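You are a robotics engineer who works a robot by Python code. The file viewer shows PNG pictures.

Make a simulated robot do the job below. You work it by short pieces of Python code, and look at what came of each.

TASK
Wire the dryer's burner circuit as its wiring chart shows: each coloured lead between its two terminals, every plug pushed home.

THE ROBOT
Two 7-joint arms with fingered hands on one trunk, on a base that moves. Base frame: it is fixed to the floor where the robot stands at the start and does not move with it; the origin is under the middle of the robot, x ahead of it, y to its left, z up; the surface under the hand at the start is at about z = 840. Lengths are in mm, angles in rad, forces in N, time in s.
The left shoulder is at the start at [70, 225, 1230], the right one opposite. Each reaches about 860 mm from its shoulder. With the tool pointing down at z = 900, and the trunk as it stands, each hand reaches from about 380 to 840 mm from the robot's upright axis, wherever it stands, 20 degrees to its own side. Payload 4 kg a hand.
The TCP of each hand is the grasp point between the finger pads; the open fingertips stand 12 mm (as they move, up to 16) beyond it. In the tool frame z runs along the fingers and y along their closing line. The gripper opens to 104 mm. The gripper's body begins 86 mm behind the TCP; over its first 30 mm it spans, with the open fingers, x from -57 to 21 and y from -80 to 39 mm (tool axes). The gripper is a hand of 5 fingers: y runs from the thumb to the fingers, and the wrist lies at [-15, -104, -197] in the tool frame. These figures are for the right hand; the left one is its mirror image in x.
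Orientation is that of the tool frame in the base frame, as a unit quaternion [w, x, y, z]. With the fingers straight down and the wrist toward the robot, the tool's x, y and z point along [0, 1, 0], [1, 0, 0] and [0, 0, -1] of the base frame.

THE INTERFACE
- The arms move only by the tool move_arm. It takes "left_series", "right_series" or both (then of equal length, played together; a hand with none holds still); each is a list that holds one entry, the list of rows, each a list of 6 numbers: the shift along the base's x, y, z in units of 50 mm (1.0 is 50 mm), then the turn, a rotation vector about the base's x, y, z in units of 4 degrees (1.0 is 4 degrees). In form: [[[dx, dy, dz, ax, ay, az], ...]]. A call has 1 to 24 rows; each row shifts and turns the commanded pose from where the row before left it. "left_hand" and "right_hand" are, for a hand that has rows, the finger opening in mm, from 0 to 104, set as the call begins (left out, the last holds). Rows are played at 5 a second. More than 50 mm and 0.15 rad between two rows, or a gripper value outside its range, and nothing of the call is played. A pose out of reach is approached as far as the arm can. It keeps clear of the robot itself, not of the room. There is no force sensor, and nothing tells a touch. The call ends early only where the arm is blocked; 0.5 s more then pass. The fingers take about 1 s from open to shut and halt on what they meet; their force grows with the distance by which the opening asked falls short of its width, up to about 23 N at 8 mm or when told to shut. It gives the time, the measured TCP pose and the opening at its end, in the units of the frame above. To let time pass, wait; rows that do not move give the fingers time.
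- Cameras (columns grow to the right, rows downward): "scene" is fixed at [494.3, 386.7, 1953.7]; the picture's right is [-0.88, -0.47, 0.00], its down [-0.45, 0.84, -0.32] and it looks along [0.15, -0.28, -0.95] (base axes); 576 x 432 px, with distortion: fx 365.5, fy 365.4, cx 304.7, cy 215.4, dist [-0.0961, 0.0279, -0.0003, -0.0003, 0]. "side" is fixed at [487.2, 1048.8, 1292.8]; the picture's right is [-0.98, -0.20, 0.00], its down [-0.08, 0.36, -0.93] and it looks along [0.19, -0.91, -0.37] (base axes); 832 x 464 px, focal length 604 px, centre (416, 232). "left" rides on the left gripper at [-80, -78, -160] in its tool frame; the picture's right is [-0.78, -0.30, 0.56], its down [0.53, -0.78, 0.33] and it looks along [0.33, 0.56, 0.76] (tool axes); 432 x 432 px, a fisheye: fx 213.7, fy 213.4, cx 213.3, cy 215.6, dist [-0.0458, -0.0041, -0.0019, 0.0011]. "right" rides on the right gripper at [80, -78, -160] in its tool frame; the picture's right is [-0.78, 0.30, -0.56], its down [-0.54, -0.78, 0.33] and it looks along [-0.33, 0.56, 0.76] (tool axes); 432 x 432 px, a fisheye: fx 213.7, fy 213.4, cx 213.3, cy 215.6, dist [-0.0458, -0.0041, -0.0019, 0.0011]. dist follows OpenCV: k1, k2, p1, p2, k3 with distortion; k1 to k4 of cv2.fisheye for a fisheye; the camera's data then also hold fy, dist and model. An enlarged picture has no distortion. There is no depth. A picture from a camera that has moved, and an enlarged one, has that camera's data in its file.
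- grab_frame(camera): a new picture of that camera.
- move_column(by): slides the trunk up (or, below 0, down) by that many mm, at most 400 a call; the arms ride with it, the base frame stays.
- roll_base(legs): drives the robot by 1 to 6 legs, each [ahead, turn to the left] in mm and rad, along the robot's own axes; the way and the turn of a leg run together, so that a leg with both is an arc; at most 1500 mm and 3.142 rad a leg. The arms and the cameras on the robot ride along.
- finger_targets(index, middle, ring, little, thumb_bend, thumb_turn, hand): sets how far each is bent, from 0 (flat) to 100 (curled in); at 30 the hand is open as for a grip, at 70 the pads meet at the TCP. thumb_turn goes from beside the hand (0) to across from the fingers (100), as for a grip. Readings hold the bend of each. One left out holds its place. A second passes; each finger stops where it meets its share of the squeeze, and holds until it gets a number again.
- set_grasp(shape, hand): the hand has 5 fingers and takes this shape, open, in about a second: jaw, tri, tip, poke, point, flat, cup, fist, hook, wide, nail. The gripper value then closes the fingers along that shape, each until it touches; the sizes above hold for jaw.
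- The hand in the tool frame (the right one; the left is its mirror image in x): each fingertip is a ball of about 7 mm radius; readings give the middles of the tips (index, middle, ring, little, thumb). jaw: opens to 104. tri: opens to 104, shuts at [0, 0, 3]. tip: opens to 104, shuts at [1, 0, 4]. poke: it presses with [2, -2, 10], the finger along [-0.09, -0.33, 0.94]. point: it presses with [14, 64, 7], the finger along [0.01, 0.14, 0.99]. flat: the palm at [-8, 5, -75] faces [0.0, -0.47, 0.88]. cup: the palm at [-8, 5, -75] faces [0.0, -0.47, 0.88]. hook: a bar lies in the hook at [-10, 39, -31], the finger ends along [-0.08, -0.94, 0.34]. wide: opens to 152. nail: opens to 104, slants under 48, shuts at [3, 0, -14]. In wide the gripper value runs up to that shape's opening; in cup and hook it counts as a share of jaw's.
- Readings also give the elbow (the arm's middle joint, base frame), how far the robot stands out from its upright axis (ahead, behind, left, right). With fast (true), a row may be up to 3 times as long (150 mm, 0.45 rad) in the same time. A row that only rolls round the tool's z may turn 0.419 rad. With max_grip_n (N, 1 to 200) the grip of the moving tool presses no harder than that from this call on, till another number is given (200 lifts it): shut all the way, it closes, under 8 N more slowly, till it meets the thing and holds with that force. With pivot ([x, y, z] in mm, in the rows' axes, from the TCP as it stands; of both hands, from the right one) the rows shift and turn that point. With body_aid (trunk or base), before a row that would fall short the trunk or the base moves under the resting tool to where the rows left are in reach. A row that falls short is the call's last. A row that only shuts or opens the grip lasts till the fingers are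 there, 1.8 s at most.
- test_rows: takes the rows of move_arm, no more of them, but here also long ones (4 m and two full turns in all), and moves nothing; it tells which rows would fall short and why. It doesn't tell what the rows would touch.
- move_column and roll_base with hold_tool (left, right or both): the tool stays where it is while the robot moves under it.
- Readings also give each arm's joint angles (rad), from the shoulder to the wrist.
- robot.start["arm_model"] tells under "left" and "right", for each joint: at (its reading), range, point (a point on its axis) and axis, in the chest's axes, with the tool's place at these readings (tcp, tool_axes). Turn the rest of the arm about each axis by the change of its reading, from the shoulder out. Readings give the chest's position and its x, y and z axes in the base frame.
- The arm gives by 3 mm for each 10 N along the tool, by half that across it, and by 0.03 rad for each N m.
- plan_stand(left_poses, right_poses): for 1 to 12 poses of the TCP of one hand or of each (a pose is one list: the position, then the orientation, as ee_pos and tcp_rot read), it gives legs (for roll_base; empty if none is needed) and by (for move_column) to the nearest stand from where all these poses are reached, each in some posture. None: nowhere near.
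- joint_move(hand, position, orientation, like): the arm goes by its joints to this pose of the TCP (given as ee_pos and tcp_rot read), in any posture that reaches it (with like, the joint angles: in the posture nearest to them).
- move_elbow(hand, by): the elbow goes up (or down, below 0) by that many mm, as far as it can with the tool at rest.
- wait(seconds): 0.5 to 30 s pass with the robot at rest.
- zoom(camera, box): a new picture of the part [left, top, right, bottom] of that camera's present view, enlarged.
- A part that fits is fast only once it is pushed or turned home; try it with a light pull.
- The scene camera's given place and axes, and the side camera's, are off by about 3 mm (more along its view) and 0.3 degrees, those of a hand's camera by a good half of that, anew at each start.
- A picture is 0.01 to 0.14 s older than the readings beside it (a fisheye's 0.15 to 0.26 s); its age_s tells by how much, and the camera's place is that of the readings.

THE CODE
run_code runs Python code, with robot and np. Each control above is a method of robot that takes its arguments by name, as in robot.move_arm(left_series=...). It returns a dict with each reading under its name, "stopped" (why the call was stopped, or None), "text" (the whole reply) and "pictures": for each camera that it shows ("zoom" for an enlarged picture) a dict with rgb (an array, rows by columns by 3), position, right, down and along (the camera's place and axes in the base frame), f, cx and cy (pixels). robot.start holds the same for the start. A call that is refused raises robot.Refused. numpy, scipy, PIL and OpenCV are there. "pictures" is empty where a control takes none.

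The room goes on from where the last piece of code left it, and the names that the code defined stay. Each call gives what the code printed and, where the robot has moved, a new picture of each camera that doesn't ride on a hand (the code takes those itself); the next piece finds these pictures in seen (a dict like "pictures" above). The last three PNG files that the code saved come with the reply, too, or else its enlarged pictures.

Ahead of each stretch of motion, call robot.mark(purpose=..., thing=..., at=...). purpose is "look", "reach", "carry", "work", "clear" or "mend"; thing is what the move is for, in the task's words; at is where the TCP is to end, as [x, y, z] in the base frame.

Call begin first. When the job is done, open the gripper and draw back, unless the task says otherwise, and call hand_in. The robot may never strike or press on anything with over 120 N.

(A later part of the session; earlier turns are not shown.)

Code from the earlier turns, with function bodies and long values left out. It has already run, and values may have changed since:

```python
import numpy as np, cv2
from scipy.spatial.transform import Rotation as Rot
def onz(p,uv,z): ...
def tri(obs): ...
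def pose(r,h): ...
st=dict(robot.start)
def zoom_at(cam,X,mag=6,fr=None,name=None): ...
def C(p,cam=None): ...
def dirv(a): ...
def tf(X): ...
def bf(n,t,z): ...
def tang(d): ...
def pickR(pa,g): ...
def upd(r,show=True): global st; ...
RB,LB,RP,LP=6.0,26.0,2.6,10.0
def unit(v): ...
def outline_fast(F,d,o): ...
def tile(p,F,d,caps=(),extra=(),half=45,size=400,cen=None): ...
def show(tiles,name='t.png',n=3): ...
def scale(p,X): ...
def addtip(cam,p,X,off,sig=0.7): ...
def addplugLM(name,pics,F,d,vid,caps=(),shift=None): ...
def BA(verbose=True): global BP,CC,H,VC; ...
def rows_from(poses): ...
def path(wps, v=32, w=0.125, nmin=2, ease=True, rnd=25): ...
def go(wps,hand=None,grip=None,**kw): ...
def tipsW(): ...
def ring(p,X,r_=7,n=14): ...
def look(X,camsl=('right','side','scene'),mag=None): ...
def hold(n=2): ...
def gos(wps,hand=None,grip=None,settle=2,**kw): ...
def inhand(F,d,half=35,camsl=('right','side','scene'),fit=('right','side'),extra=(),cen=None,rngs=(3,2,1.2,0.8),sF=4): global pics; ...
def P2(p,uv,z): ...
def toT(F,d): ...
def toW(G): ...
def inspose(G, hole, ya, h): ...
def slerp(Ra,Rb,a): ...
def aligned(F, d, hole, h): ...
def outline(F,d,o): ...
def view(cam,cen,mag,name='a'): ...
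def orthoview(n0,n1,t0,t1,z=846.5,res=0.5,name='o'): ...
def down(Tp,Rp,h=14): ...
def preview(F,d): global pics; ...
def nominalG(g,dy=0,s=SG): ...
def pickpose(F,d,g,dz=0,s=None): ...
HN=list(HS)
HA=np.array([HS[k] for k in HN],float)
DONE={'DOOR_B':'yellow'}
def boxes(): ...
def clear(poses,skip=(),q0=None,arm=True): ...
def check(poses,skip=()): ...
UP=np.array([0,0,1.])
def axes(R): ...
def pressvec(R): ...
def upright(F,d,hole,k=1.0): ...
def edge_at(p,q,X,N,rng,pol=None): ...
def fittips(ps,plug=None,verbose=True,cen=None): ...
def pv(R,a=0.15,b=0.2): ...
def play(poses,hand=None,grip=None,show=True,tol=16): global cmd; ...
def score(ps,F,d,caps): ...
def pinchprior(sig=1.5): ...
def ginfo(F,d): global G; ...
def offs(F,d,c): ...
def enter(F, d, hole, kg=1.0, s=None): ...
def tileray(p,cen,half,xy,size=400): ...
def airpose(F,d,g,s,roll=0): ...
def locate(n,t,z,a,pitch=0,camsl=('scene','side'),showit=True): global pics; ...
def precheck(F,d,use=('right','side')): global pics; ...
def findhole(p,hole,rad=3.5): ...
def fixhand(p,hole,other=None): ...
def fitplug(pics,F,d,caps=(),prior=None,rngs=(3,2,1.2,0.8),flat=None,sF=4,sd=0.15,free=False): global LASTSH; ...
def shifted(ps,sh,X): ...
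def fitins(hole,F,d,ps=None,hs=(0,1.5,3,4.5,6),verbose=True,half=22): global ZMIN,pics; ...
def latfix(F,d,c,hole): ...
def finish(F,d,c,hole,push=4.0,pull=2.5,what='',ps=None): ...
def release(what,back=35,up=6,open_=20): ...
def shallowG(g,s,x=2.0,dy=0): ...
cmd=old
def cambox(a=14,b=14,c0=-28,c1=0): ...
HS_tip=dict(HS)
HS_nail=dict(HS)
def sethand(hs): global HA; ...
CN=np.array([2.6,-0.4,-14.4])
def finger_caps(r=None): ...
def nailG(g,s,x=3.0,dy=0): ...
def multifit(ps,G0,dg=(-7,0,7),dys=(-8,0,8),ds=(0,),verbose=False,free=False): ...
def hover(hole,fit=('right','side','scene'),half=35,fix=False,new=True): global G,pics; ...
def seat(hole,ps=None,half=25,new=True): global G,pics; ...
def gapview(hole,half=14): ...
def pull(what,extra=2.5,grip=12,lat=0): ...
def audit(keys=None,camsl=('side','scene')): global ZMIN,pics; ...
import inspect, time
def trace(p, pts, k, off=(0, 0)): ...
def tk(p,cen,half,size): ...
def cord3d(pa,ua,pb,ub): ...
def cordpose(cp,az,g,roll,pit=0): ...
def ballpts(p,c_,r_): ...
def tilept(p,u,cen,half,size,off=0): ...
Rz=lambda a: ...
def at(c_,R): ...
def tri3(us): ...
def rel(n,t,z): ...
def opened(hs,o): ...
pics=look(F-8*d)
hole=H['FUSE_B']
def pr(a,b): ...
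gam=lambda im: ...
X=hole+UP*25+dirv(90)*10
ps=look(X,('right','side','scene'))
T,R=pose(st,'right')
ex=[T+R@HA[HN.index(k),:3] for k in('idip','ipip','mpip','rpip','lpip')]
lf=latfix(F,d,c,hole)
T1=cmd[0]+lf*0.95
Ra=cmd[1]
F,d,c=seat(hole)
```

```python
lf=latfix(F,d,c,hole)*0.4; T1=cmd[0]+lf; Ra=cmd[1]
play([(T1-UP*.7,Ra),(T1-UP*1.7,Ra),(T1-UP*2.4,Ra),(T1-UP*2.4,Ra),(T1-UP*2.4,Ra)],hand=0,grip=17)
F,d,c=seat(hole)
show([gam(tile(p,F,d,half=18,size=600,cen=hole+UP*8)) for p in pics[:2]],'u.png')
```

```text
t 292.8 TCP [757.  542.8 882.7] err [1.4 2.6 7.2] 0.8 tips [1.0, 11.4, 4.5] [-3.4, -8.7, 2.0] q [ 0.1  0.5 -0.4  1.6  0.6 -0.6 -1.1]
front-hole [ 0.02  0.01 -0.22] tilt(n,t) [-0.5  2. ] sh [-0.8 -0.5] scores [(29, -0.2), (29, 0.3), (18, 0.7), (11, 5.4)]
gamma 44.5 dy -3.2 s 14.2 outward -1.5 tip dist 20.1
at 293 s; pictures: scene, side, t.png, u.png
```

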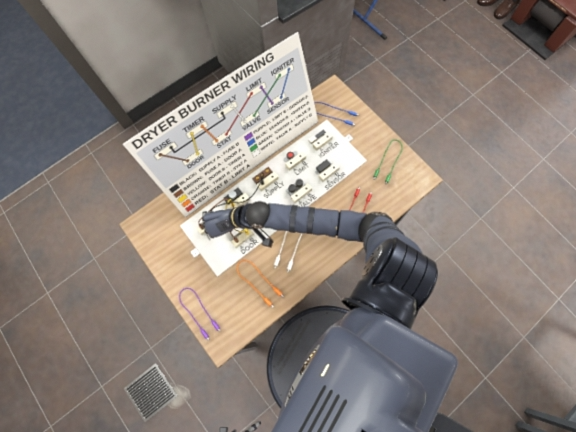

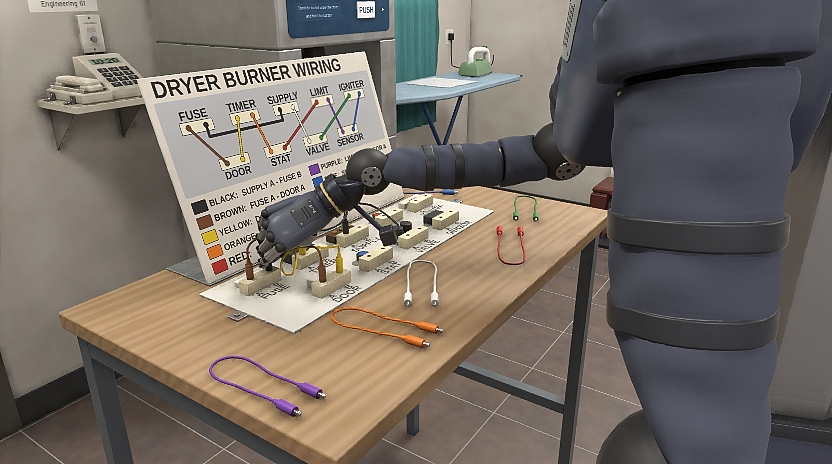

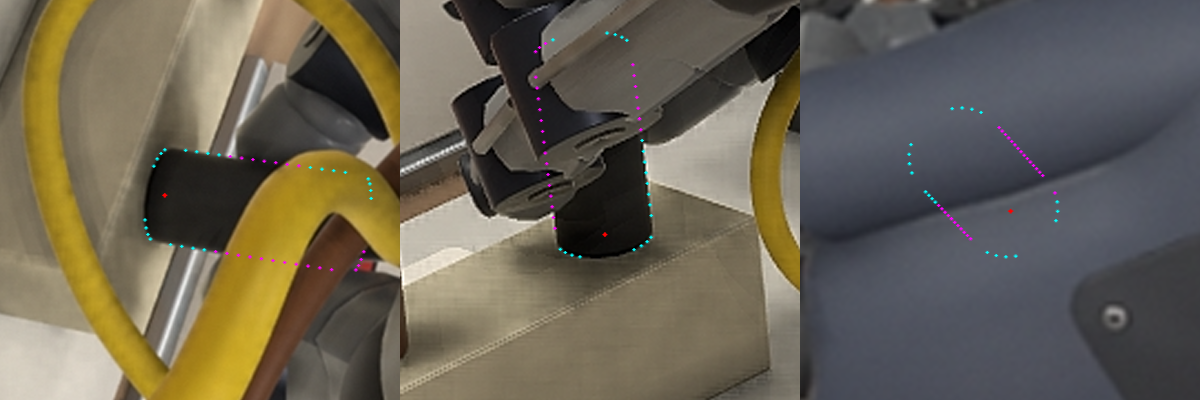

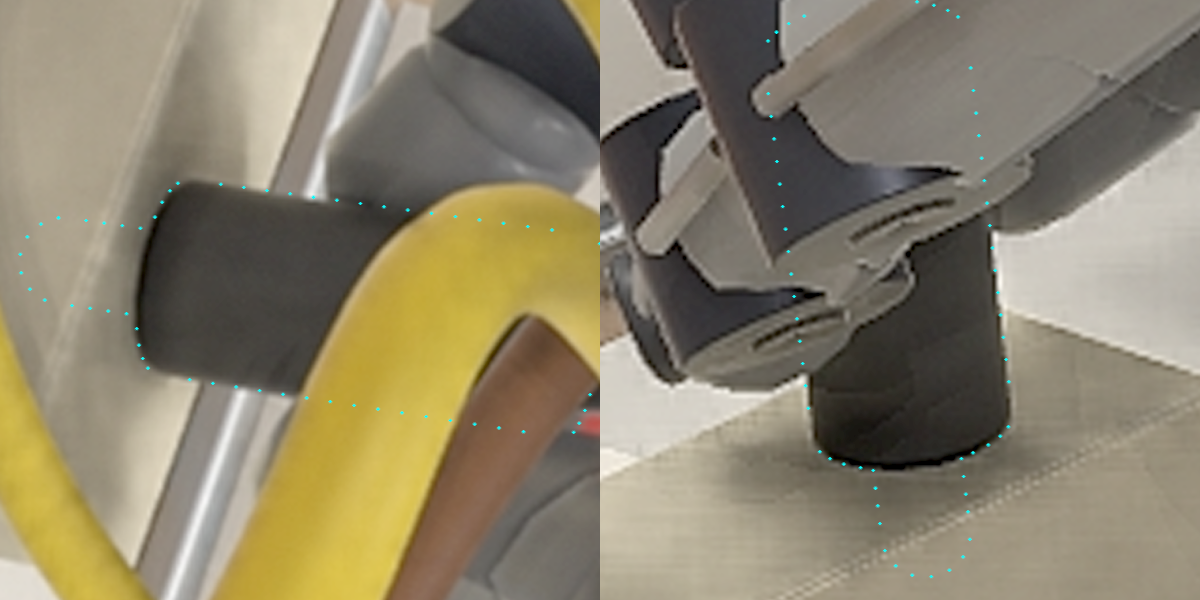

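```python
T1=cmd[0].copy(); Ra=cmd[1]
play([(T1-UP*.8,Ra),(T1-UP*1.2,Ra),(T1-UP*1.2,Ra)])
T,R=pose(st,'right'); lat=(T-cmd[0])*[.5,.5,0]
pull('black plug in FUSE B',extra=0.6,grip=12,lat=lat)
F,d,c=seat(hole)
```

```text
t 293.5 TCP [756.9 542.8 882.4] err [1.3 2.6 8.1] 1.0 tips [1.0, 11.4, 4.5] [-3.4, -8.7, 2.0] q [ 0.1  0.5 -0.4  1.6  0.6 -0.6 -1.1]
t 294.6 TCP [758.4 543.3 885.9] err [2.2 1.8 2.1] 0.6 tips [4.3, 11.1, 4.4] [-0.3, -10.2, 2.9] q [ 0.1  0.5 -0.4  1.7  0.6 -0.6 -1.1]
front-hole [-0.02 -0.02  0.07] tilt(n,t) [-4.5  4.7] sh [-0.9  0.1] scores [(28, 0.1), (28, 0.1), (14, 3.2), (13, 5.2)]
gamma 40.0 dy -5.6 s 14.4 outward -2.0 tip dist 21.3
at 295 s; pictures: scene, side, t.png
```

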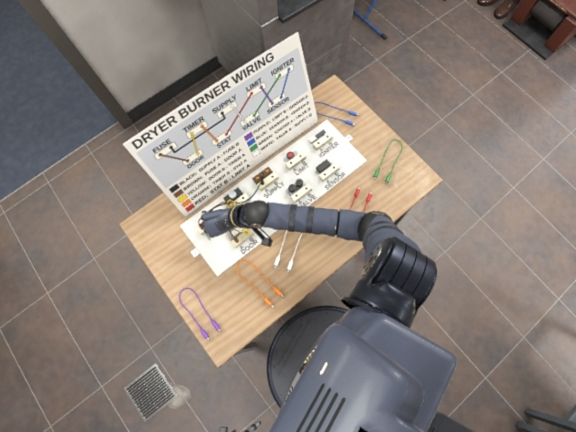

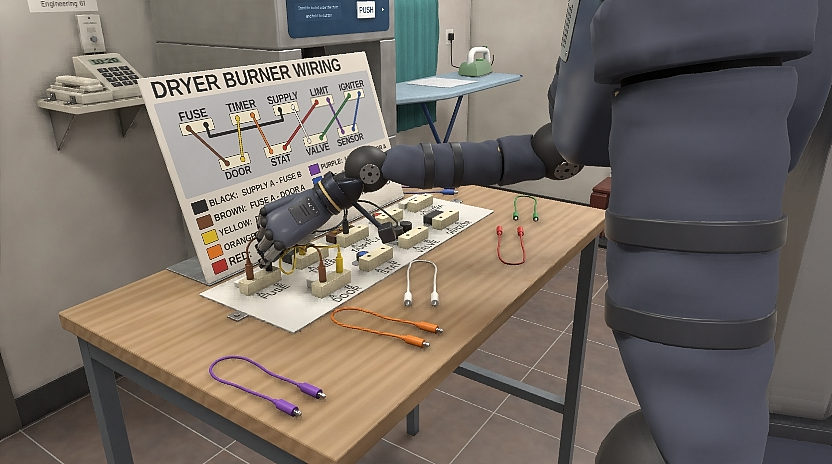

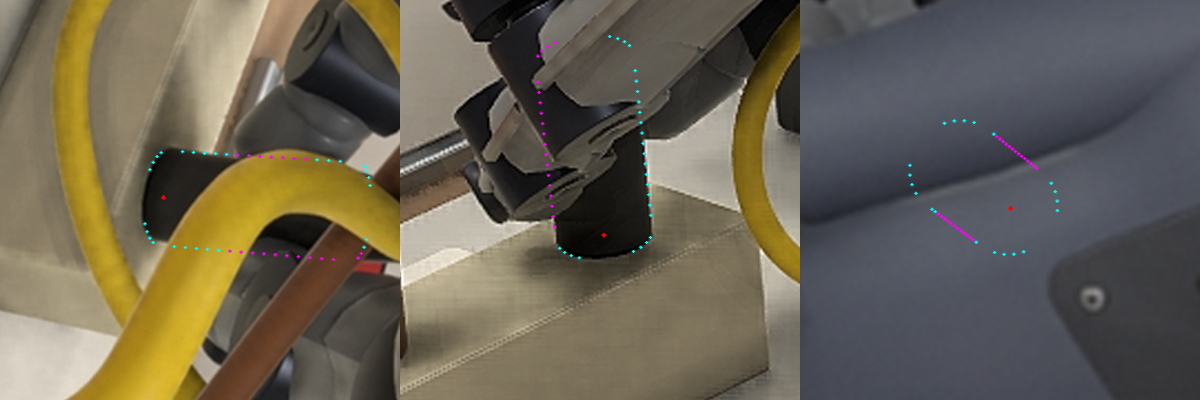

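```python
DONE['FUSE_B']=1
Fo2,do2=locate(440,562,846.9,186,showit=False); Fo,do=locate(444,520,846.9,186)
def nailpose(F,d,g=63,s=16,z=849.3):
    R=pickR(tang(d),g); c=F-s*d; c[2]=z; return c-R@CN,R
Tp,Rp=nailpose(Fo,do); sethand(HS_nail); clear([(Tp,Rp)])
Gn=nailG(63,15.5)
for ya in(100,105,110,115,120): print(ya,end=' '); clear([inspose(Gn,H['TIMER_B'],ya,-LP)],skip=['TIMER'])
for ya in(80,90,100): print(ya,end=' '); clear([inspose(Gn,H['STAT_A'],ya,-LP)],skip=['STAT'])
sethand(HS_tip)
```

```text
plug F [440.9 562.  847.1] ang -174.7 pitch 0.1 score 75
plug F [445.4 520.4 847. ] ang -174.4 pitch 0.2 score 71
rows 1 ik 0.0 margin 0.77 | table:3(rpip,0), plug DOOR_B:81(flange,0), plug DOOR_A:88(p3,0), DOOR:95(p3,0)
100 rows 1 ik 0.0 margin 1.0 | plug TIMER_A:1(idip,0), TIMERc:17(itip,0), plug DOOR_B:21(imcp,0), table:24(cam,0)
105 rows 1 ik 0.0 margin 1.05 | plug TIMER_A:4(idip,0), TIMERc:18(itip,0), plug SUPPLY_A:23(tmcp,0), table:24(cam,0)
110 rows 1 ik 0.0 margin 0.92 | plug TIMER_A:6(idip,0), VALVE:15(cam,0), TIMERc:19(itip,0), plug SUPPLY_A:19(tmcp,0)
115 rows 1 ik 0.0 margin 0.83 | VALVE:4(cam,0), plug TIMER_A:9(idip,0), plug SUPPLY_A:16(tmcp,0), TIMERc:18(ttip,0)
120 rows 1 ik 0.0 margin 0.78 | VALVE:-3(cam,0), plug TIMER_A:12(idip,0), VALVEc:12(cam,0), plug SUPPLY_A:13(tmcp,0)
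80 rows 1 ik 0.0 margin 0.62 | plug DOOR_B:19(ipip,0), STATc:21(itip,0), DOOR:22(ipip,0), table:24(cam,0)
90 rows 1 ik 0.0 margin 0.67 | STATc:22(ttip,0), table:24(cam,0), DOOR:27(ipip,0), plug DOOR_B:27(ipip,0)
100 rows 1 ik 0.0 margin 0.73 | STATc:21(ttip,0), table:24(cam,0), DOOR:29(idip,0), plug DOOR_B:33(mpip,0)
at 295 s; pictures: l.png
```

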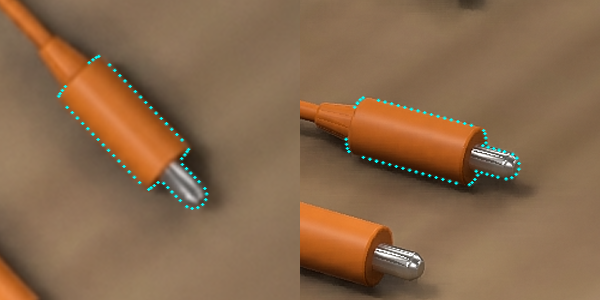

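```python
def plugdist(T,R,F,d,o=5):
    h=opened(HS_nail,o); X=np.array([h[k] for k in HN],float)
    def seg(a,b): return [X[HN.index(a)]*(1-u)+X[HN.index(b)]*u for u in(.25,.5,.75)]
    X=np.vstack([X]+seg('itip','idip')+seg('idip','ipip')+seg('ttip','tip')+seg('tip','tmcp')); W=T+X[:,:3]@R.T
    s=(F-W)@d; rad=np.linalg.norm(W-(F-np.outer(s,d)),axis=1); best=np.full(len(W),1e9)
    for s0,s1,r_ in((-10,0,2.5),(0,25.5,5.9),(25.5,30,4),(30,34.5,3),(34.5,90,1.8)):
        ds=np.maximum(np.maximum(s0-s,s-s1),0); best=np.minimum(best,np.hypot(ds,np.maximum(rad-r_,0))-np.maximum(r_-rad,0)*(ds==0)-X[:,3])
    return best.min()
def nailpose(F,d,g=63,s=16,z=849.3,yaw=0):
    R=pickR(tang(d)+yaw,g); c=F-s*d; c[2]=z; return c-R@CN,R
for yaw in(0,-10,-15,-20,-25):
    print(yaw,[[round(plugdist(*nailpose(Fo,do,63,s,849.3,yaw),Fo2,do2,o),1) for o in(2,5)] for s in(15,17,19)],'| left plug',[round(plugdist(*nailpose(Fo2,do2,63,s,849.3,-yaw),Fo,do,4),1) for s in(15,19)])
```

```text
0 [[np.float64(-1.3), np.float64(-3.4)], [np.float64(-1.3), np.float64(-3.5)], [np.float64(-1.3), np.float64(-3.5)]] | left plug [np.float64(-5.6), np.float64(-5.6)]
-10 [[np.float64(-0.8), np.float64(-3.0)], [np.float64(-0.8), np.float64(-3.0)], [np.float64(-0.8), np.float64(-3.0)]] | left plug [np.float64(-4.9), np.float64(-4.6)]
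-15 [[np.float64(-0.3), np.float64(-2.5)], [np.float64(-0.3), np.float64(-2.4)], [np.float64(-0.0), np.float64(-1.9)]] | left plug [np.float64(-4.2), np.float64(-2.5)]
-20 [[np.float64(0.5), np.float64(-1.5)], [np.float64(0.8), np.float64(-0.9)], [np.float64(1.6), np.float64(0.2)]] | left plug [np.float64(-2.4), np.float64(-0.9)]
-25 [[np.float64(1.9), np.float64(0.3)], [np.float64(2.6), np.float64(1.3)], [np.float64(3.6), np.float64(1.8)]] | left plug [np.float64(-0.0), np.float64(0.9)]
at 295 s; pictures: none, as the robot has not moved
```

```python
Tp,Rp=nailpose(Fo,do,63,17,849.3,-15); Tp=Tp-Rp[:,1]*1.8
R0=cmd[1].copy(); Tr=release('black plug in FUSE B',back=38,up=5,open_=19)
W=[(Tr,R0),(bf(690,548,965),slerp(R0,Rp,.1)),(bf(600,540,975),slerp(R0,Rp,.5)),(Tp+UP*75,Rp)]
P=path(W,v=36,w=.135); c_=check(P); assert c_>0
play(P[:3]); robot.mark(purpose='reach',thing='first plug of the orange lead',at=list(Tp)); play(P[3:])
r=upd(robot.set_grasp(shape='nail',hand='right')); sethand(HS_nail); print(r['right_fingertips'])
audit(['FUSE_B','SUPPLY_A','FUSE_A','TIMER_A','DOOR_A','DOOR_B'])
```

```text
t 295.6 TCP [757.6 543.2 887.3] err [0.1 0.6 1.4] 0.1 tips [1.2, 17.1, 3.1] [-0.3, -18.7, 3.3] q [ 0.1  0.5 -0.4  1.7  0.6 -0.6 -1.1]
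rows 13 ik 0.0 margin 0.37 | plug FUSE_B:0(itip,0), plug FUSE_A:14(idip,0), FUSE:23(itip,0), plug DOOR_A:36(tb,0)
t 296.8 TCP [701.7 544.5 951.8] err [ 0.8 -2.2 -0.3] 0.2 tips [0.1, 14.8, 3.0] [-0.2, -16.5, 2.1] q [ 0.1  0.5 -0.4  2.   0.5 -0.9 -0.9]
t 299.7 TCP [460.4 518.5 910.4] err [ 2.5 -2.9  0.1] 0.1 tips [0.0, 17.2, 4.4] [1.1, -17.2, 2.8] q [-0.2  0.5 -0.2  2.   1.2 -1.4 -0.5]
t 300.6 stop None TCP [460.1 518.6 910.6] gap 95.1 q [-0.18  0.54 -0.21  2.05  1.2  -1.41 -0.49] elb [ 312.  194. 1053.] chest z 1338.7
[[-0.3, 54.7, 2.9], [-8.8, -4.0, -48.3], [-24.5, -6.8, -54.8], [-37.1, -8.2, -62.1], [-0.6, -57.8, 1.8]]
FUSE_B front-hole [ 0.05 -0.1  -0.4 ] tilt(n,t) [-0.7 -0.5] sh [0. 0.] scores [(79, -0.4), (79, -0.4)]
SUPPLY_A front-hole [ 0.15 -0.17  0.19] tilt(n,t) [ 2.5 -0.6] sh [0. 0.] scores [(50, 0.2), (49, 0.1)]
FUSE_A front-hole [ 0.21 -0.27 -0.38] tilt(n,t) [ 0.9 -0.5] sh [0. 0.] scores [(80, -0.4), (79, -0.4)]
TIMER_A front-hole [ 1.04 -2.38  0.65] tilt(n,t) [-1.1  6. ] sh [0. 0.] scores [(28, 0.6), (27, 0.6)]
DOOR_A front-hole [ 0.03  0.   -0.35] tilt(n,t) [0.7 0.8] sh [0. 0.] scores [(74, -0.4), (74, -0.3)]
DOOR_B front-hole [-0.24  0.09  2.87] tilt(n,t) [-3.5  1.5] sh [0. 0.] scores [(66, 2.9), (65, 2.9)]
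at 301 s; pictures: scene, side, t.png
```

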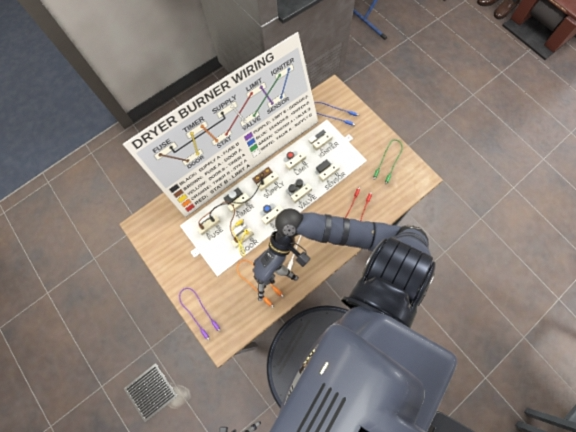

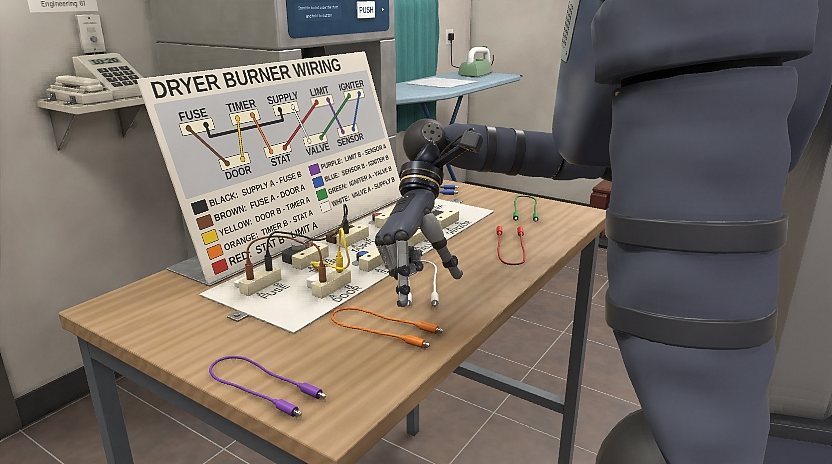

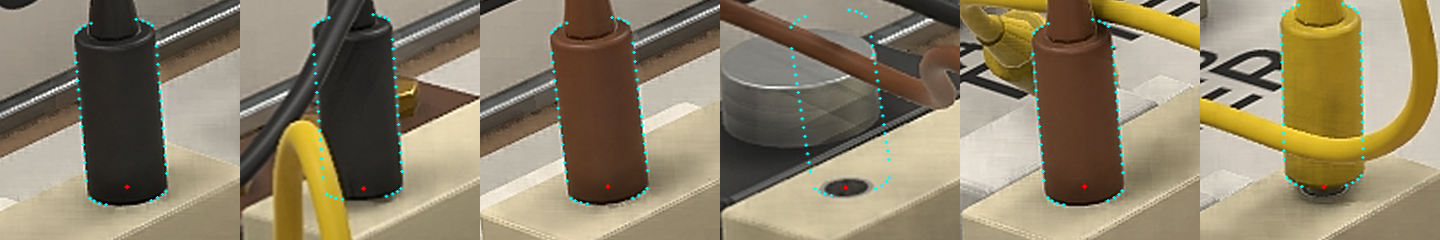

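```python
X=bf(700,480,885); ps=[zoom_at('side',X,mag=5),zoom_at('scene',X,mag=6)]
show([tile(p,None,None,half=105,size=900,cen=X) for p in ps],'u.png')
```

```text
at 301 s; pictures: u.png
```

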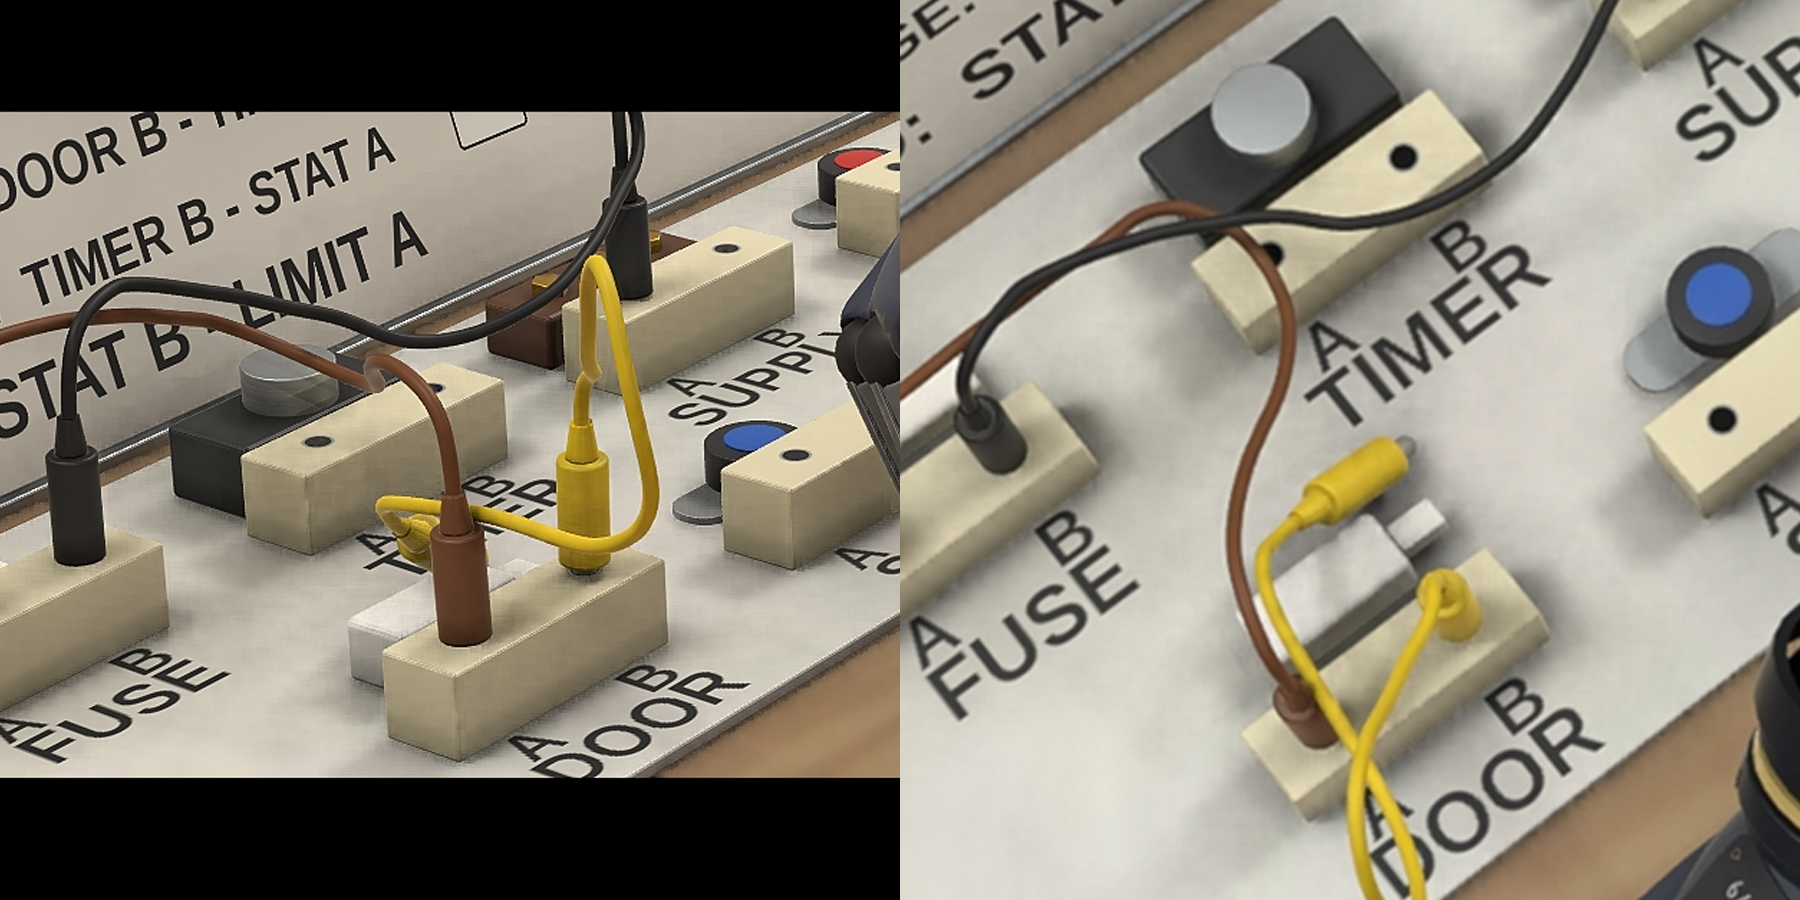

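```python
ks,kc=tk(ps[0],X,105,900),tk(ps[1],X,105,900)
def tr(p,pts,k,off,size): return [(np.array(u,float)-[off,0]-size/2)/k[0]+k[1] for u in pts]
def both(us,uc): return cord3d(ps[0],tr(ps[0],us,ks,0,900),ps[1],tr(ps[1],uc,kc,900,900))
print('black'); KB=both([(72,350),(100,297),(150,285),(250,300),(330,322),(400,340),(470,338),(540,305),(590,245),(625,180)],[(965,385),(975,340),(1020,285),(1100,248),(1200,224),(1270,215),(1350,222),(1420,208),(1500,168),(1560,90),(1605,5)])
print('brown'); KR=both([(30,322),(120,315),(220,330),(300,358),(360,382),(372,362),(410,372),(440,420)],[(905,385),(1000,315),(1080,250),(1140,213),(1180,208),(1240,232),(1280,290),(1288,350),(1270,415),(1240,490),(1235,560),(1255,640),(1290,690)])
print('yellow'); KY=both([(398,526),(383,508),(420,503),(500,518),(560,540),(620,542)],[(1303,517),(1268,545),(1265,590),(1300,660),(1350,735),(1395,820),(1418,890)])
print(tf(onz(C(ps[1]),tr(ps[1],[(1400,455)],kc,900,900)[0],851)))
```

```text
black
[765.4 532.8 913.3] 0.54
[762.2 526.2 924.9] 0.0
[764.4 509.  921.8] 0.25
[760.2 481.9 909.9] 0.11
[754.1 462.2 899. ] 0.21
[744.5 448.2 891.6] 0.44
[736.9 432.2 888.5] 0.27
[731.7 412.1 891.7] 0.26
[739.4 383.5 896.9] 0.06
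[740.1 370.1 910.5] 2.53
brown
[760.5 549.  926.9] 0.48
[766.1 517.  916.5] 0.35
[771.3 481.8 899.6] 0.12
[758.7 468.8 890.8] 0.42
[735.  472.5 891.3] 0.13
[728.  475.2 899.1] 0.08
[671.  521.3 926. ] 0.22
[659.1 525.1 918.8] 0.12
yellow
[697.5 501.3 874.4] 0.01
[694.6 508.3 882.2] 0.48
[674.6 517.  892. ] 0.18
[647.6 520.3 896.5] 0.17
[628.1 523.  897.3] 0.01
[606.4 528.2 904.5] 0.03
[703.79 469.31 851.  ]
at 301 s; pictures: none, as the robot has not moved
```

```python
F,d=locate(703.8,469.5,851.5,-96,-35)
X=F-10*d; ps=look(X,('right','side','scene'))
show([gam(tile(p,F,d,half=35,size=600,cen=X)) for p in ps],'u.png')
```

```text
plug F [705.2 472.4 850.6] ang -76.2 pitch -39.0 score 63
at 301 s; pictures: l.png, u.png
```

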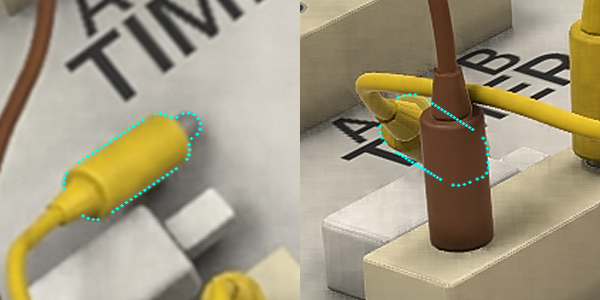

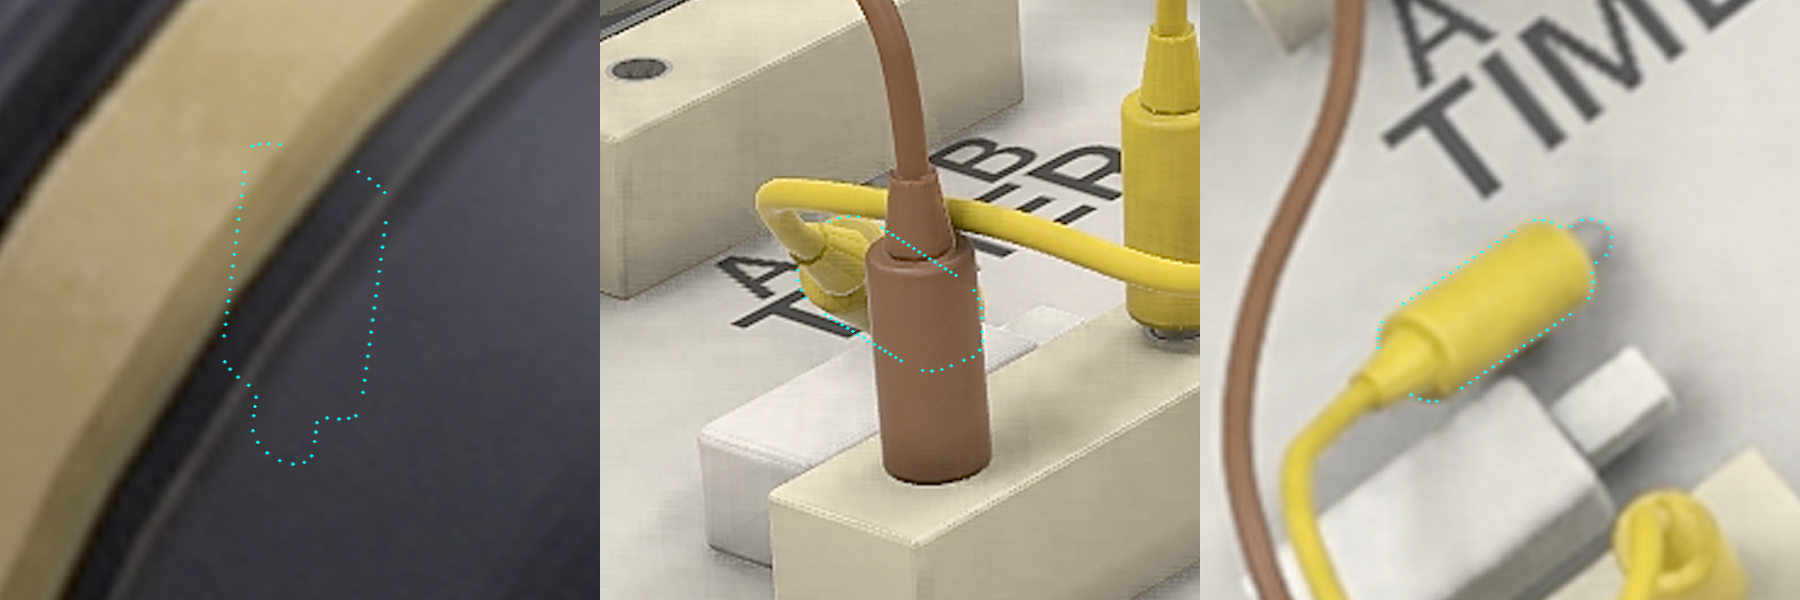

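```python
Y,e=tri([(C(ps[1]),tilept(ps[1],(700,437),X,35,600,600)),(C(ps[2]),tilept(ps[2],(1248,578),X,35,600,1200))]); print(tf(Y).round(1),e)
for u in((1520,378),(1605,500),(1630,348),(1676,392)): print(tf(onz(C(ps[2]),tilept(ps[2],u,X,35,600,1200),Y[2])).round(1))
Rl,e=tri([(C(ps[1]),tilept(ps[1],(810,247),X,35,600,600)),(C(ps[2]),tilept(ps[2],(1366,388),X,35,600,1200))]); print('relief end',tf(Rl).round(1),e)
tipp=onz(C(ps[2]),tilept(ps[2],(1598,235),X,35,600,1200),847); print('tip',tf(tipp).round(1),np.linalg.norm(tipp-Rl))
d=unit(tipp-Rl); F=Rl+34.5*d; print(tf(F).round(1),tang(d),np.degrees(np.arcsin(d[2])))
show([gam(tile(p,F,d,half=25,size=450,cen=F-10*d)) for p in ps[1:]],'u.png')
```

```text
[694.1 522.5 859. ] [0.23 0.23]
[693.5 483.8 859. ]
[675.3 485.  859. ]
[688.3 471.8 859. ]
[680.6 470.8 859. ]
relief end [698.9 498.8 872.2] [0.19 0.19]
tip [706.1 465.6 847. ] 42.317099722024494
[704.8 471.7 851.7] -77.85382441036994 -36.58606164873718
at 301 s; pictures: u.png
```

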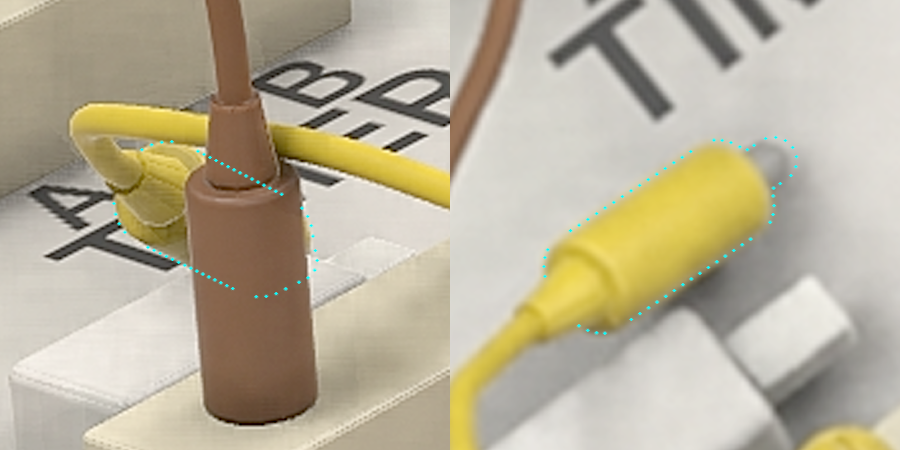

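```python
_boxes0=boxes
def boxes():
    B=_boxes0(); B['DOORc']=((675,471,840),(694,523,859)); return B
DONE.pop('TIMER_A',None)
F=F-0.6*d; sethand(opened(HS_tip,6))
for g in(-30,-38,-45):
  for s,roll in((17,22),(19,18),(19,25)):
    print(g,s,roll,end=' '); clear([airpose(F,d,g,s,roll)])
sethand(HS_tip)
for g in(-30,-38,-45):
  for ya in(0,15,30):
    print(g,ya,end=' '); clear([inspose(nominalG(g,0,18),H['TIMER_A'],ya,-LP)],skip=['TIMER'])
```

```text
-30 17 22 rows 1 ik 0.0 margin 0.51 | DOORc:1(ttip,0), plug DOOR_B:9(tmcp,0), plug FUSE_B:11(imcp,0), DOOR:13(ttip,0)
-30 19 18 rows 1 ik 0.0 margin 0.52 | DOORc:2(ttip,0), plug DOOR_B:8(tmcp,0), DOOR:13(ttip,0), plug DOOR_A:15(tmcp,0)
-30 19 25 rows 1 ik 0.0 margin 0.5 | DOORc:3(ttip,0), plug FUSE_B:10(imcp,0), plug DOOR_B:11(tip,0), FUSE:14(ipip,0)
-38 17 22 rows 1 ik 0.0 margin 0.56 | DOORc:1(ttip,0), plug DOOR_B:11(tip,0), DOOR:14(ttip,0), plug FUSE_B:14(imcp,0)
-38 19 18 rows 1 ik 0.0 margin 0.57 | DOORc:2(ttip,0), plug DOOR_B:10(tip,0), DOOR:13(ttip,0), plug FUSE_B:17(ipip,0)
-38 19 25 rows 1 ik 0.0 margin 0.55 | DOORc:3(ttip,0), plug DOOR_B:12(tip,0), plug FUSE_B:12(imcp,0), DOOR:14(ttip,0)
-45 17 22 rows 1 ik 0.0 margin 0.62 | DOORc:1(ttip,0), plug DOOR_B:12(tip,0), DOOR:14(ttip,0), TIMER:14(rpip,0)
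-45 19 18 rows 1 ik 0.0 margin 0.63 | DOORc:2(ttip,0), plug DOOR_B:10(tip,0), DOOR:13(ttip,0), TIMER:18(rpip,0)
-45 19 25 rows 1 ik 0.0 margin 0.61 | DOORc:3(ttip,0), plug DOOR_B:13(tip,0), TIMER:14(rpip,0), DOOR:14(ttip,0)
-30 0 rows 1 ik 0.0 margin 0.79 | TIMERc:7(itip,0), plug SUPPLY_A:40(p1,0), SUPPLY:48(lpip,0), table:50(idip,0)
-30 15 rows 1 ik 0.0 margin 0.88 | TIMERc:9(itip,0), chart:48(lmcp,0), plug SUPPLY_A:48(p3,0), table:50(idip,0)
-30 30 rows 1 ik 0.0 margin 0.94 | TIMERc:12(itip,0), chart:32(lmcp,0), table:50(idip,0), FUSE:51(itip,0)
-38 0 rows 1 ik 0.0 margin 0.8 | TIMERc:7(itip,0), plug SUPPLY_A:25(p1,0), SUPPLY:41(lpip,0), SUPPLYc:45(lpip,0)
-38 15 rows 1 ik 0.0 margin 0.88 | TIMERc:9(itip,0), plug SUPPLY_A:33(p3,0), chart:42(lmcp,0), table:45(lpip,0)
-38 30 rows 1 ik 0.0 margin 0.92 | TIMERc:12(itip,0), chart:25(lmcp,0), plug SUPPLY_A:39(p3,0), table:45(lpip,0)
-45 0 rows 1 ik 0.0 margin 0.79 | TIMERc:7(itip,0), plug SUPPLY_A:12(p1,0), SUPPLY:36(ldip,0), table:38(lpip,0)
-45 15 rows 1 ik 0.0 margin 0.86 | TIMERc:9(rpip,0), plug SUPPLY_A:19(p3,0), table:38(lpip,0), chart:38(lmcp,0)
-45 30 rows 1 ik 0.0 margin 0.87 | TIMERc:11(rpip,0), chart:19(lmcp,0), plug SUPPLY_A:29(p3,0), table:38(lpip,0)
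at 301 s; pictures: none, as the robot has not moved
```

```python
Tp,Rp=airpose(F,d,-40,18.5,22); R0=cmd[1].copy(); z_=Rp[:,2]; dt=Rp.T@d; outw=Rp@np.array([dt[2],0,-dt[0]]); print(tf(Tp).round(1),tf(z_).round(2),tf(outw).round(2))
robot.mark(purpose='mend',thing='yellow plug that was pulled out of TIMER A',at=list(Tp))
r=upd(robot.set_grasp(shape='tip',hand='right')); sethand(opened(HS_tip,6))
W=[(bf(530,480,975),slerp(R0,Rp,.3)),(bf(640,445,985),slerp(R0,Rp,.75)),(bf(706,460,935),Rp),(Tp-outw*22-z_*8,Rp),(Tp-outw*9,Rp)]
P=path(W,v=32,w=.135,rnd=18); c_=check(P); sethand(HS_tip); assert c_>3
play(P+[P[-1]]*2,hand=20); time.sleep(.6)
F,d,c=precheck(F,d,use=('right','side'))
```

```text
[702.6 487.7 866.6] [-0.18 -0.3  -0.94] [-0.48  0.46 -0.74]
t 301.7 stop None TCP [460.1 518.6 910.5] gap 102.7 q [-0.18  0.54 -0.21  2.05  1.2  -1.41 -0.49] elb [ 312.  194. 1053.] chest z 1338.7
rows 14 ik 0.0 margin 0.32 | DOORc:9(ttip,13), plug DOOR_B:16(tip,13), plug FUSE_B:18(ipip,13), TIMER:18(itip,12)
t 305.0 TCP [710.6 482.7 874.9] err [ 3.7 -0.8  1.6] 0.3 tips [0.6, 17.1, 3.8] [0.1, -17.1, 3.3] q [ 0.3  0.4 -0.5  1.6  0.3 -1.5  0.3]
plug [704.8 472.9 851. ] -75.6 -39.5 [42, 33] 0.08
tip shift [-0.9  0.1 -0.1] [ 0.1 -0.4] edges 51
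outward 12.3 y -2.1 s 19.1
at 305 s; pictures: scene, side, t.png
```

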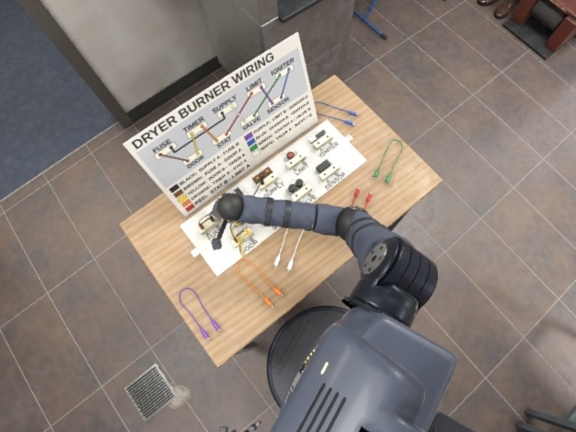

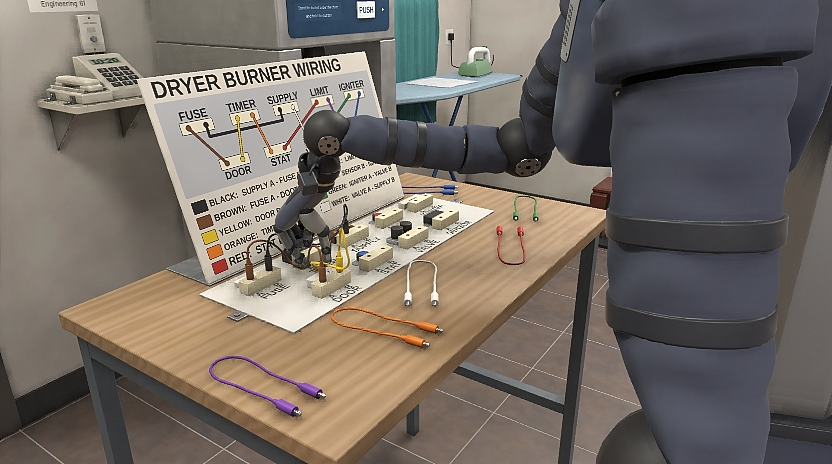

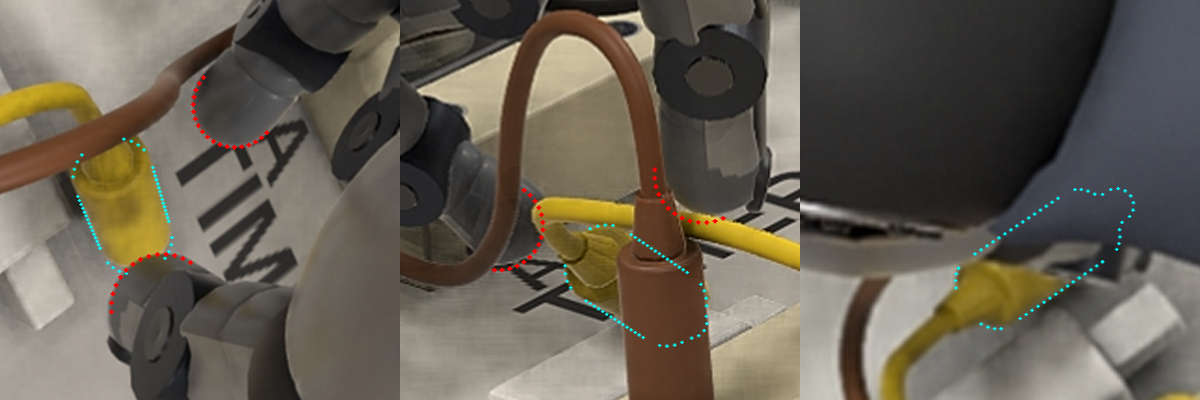

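```python
dt=Rp.T@d; outw=Rp@np.array([dt[2],0,-dt[0]]); T0=cmd[0].copy(); D=outw*11.8-Rp[:,1]*1.8+d*0.6
P=[(T0+D*a,Rp) for a in(.4,.8,1,1,1)]; play(P); time.sleep(.6)
F,d,c=precheck(F,d,use=('right','side'))
```

```text
t 306.1 TCP [702.3 488.6 864.4] err [ 2.5  0.5 -0.5] 0.3 tips [0.6, 17.1, 3.8] [0.1, -17.1, 3.3] q [ 0.3  0.4 -0.5  1.6  0.3 -1.4  0.3]
plug [705.8 472.5 850.6] -78.6 -35.8 [31, 25] 0.08
tip shift [-0.2 -1.2  0.2] [-0.1 -1.1] edges 36
outward -0.6 y 1.6 s 18.1
at 306 s; pictures: scene, side, t.png
```

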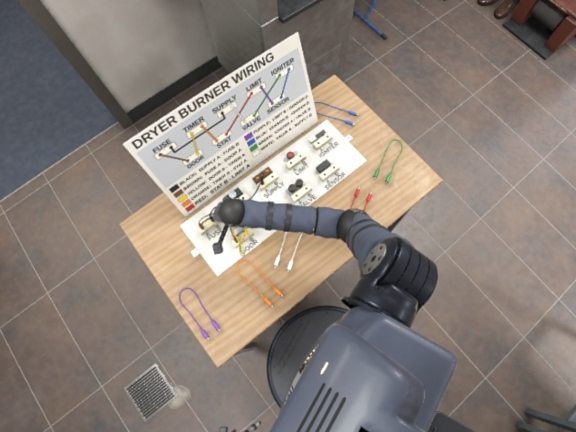

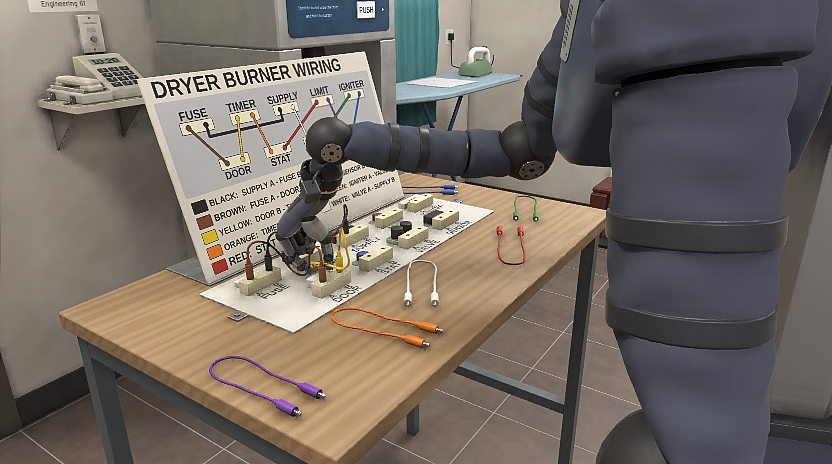

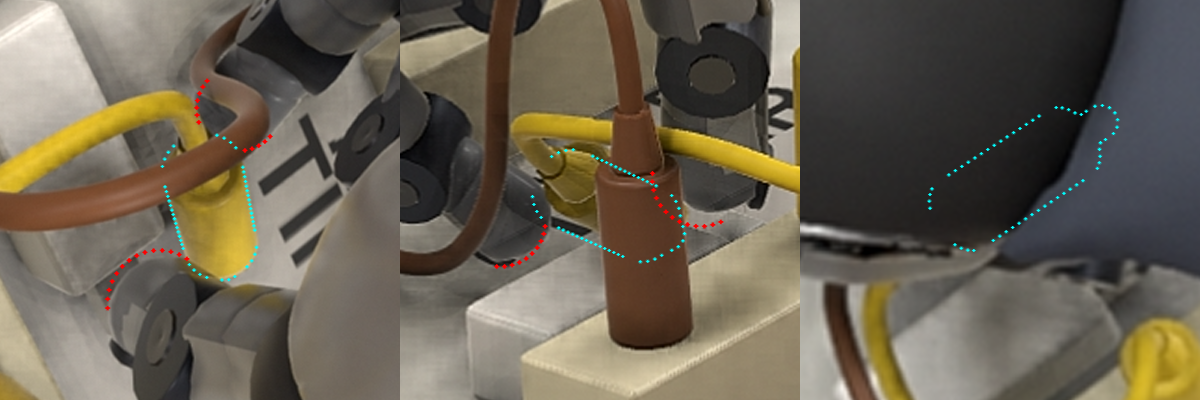

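```python
Tg=cmd[0]+Rp[:,1]*1.3-outw*0.4
play([(Tg,Rp)]*1); play(hold(4),hand=0,grip=8)
robot.mark(purpose='mend',thing='yellow plug back to TIMER A',at=list(H['TIMER_A']+UP*25))
R2=Rot.from_rotvec(np.radians(18)*unit(np.cross(Rp[:,1],dirv(12)))).as_matrix()@Rp
P=path([(Tg-outw*10+UP*3,Rp),(bf(706,462,892),slerp(Rp,R2,.6)),(bf(708,448,908),R2)],v=14,w=.09,rnd=8); check(P)
play(P+[P[-1]]*2); time.sleep(.6)
F,d=toW(nominalG(-40,0,18)); pics=look(F-8*d)
F,d=multifit(pics[:2],nominalG(-40,0,18),free=True); ginfo(F,d)
show([tile(p,F,d,half=30,cen=F-10*d) for p in shifted(pics,LASTSH,F)])
X=bf(725,480,895); show([tile(p,None,None,half=95,size=800,cen=X) for p in look(X,('side','right'),mag=3.6)],'u.png')
```

```text
t 306.6 TCP [703.  488.1 865. ] err [ 1.9 -0.3  0.2] 0.3 tips [0.6, 17.1, 3.8] [0.1, -17.1, 3.3] q [ 0.3  0.4 -0.5  1.6  0.3 -1.4  0.3]
t 308.2 TCP [702.9 488.2 865.3] err [ 1.8 -0.3  0.5] 0.3 tips [0.3, 11.0, 4.2] [0.8, -11.0, 4.4] q [ 0.3  0.4 -0.5  1.6  0.3 -1.4  0.3]
rows 7 ik 0.0 margin 0.59 | DOORc:4(ttip,0), plug DOOR_B:16(tip,0), plug FUSE_B:19(imcp,0), DOOR:19(ttip,0)
t 310.2 TCP [709.4 448.1 908.4] err [1.4 0.1 0.4] 0.2 tips [0.3, 11.0, 4.2] [0.8, -11.0, 4.4] q [ 0.2  0.5 -0.4  1.9  0.1 -1.4  0.5]
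score 39 gamma -33.5 dy 12.6 s 18.4 outward 1.3 tip dist 22.0
at 310 s; pictures: scene, side, t.png, u.png
```

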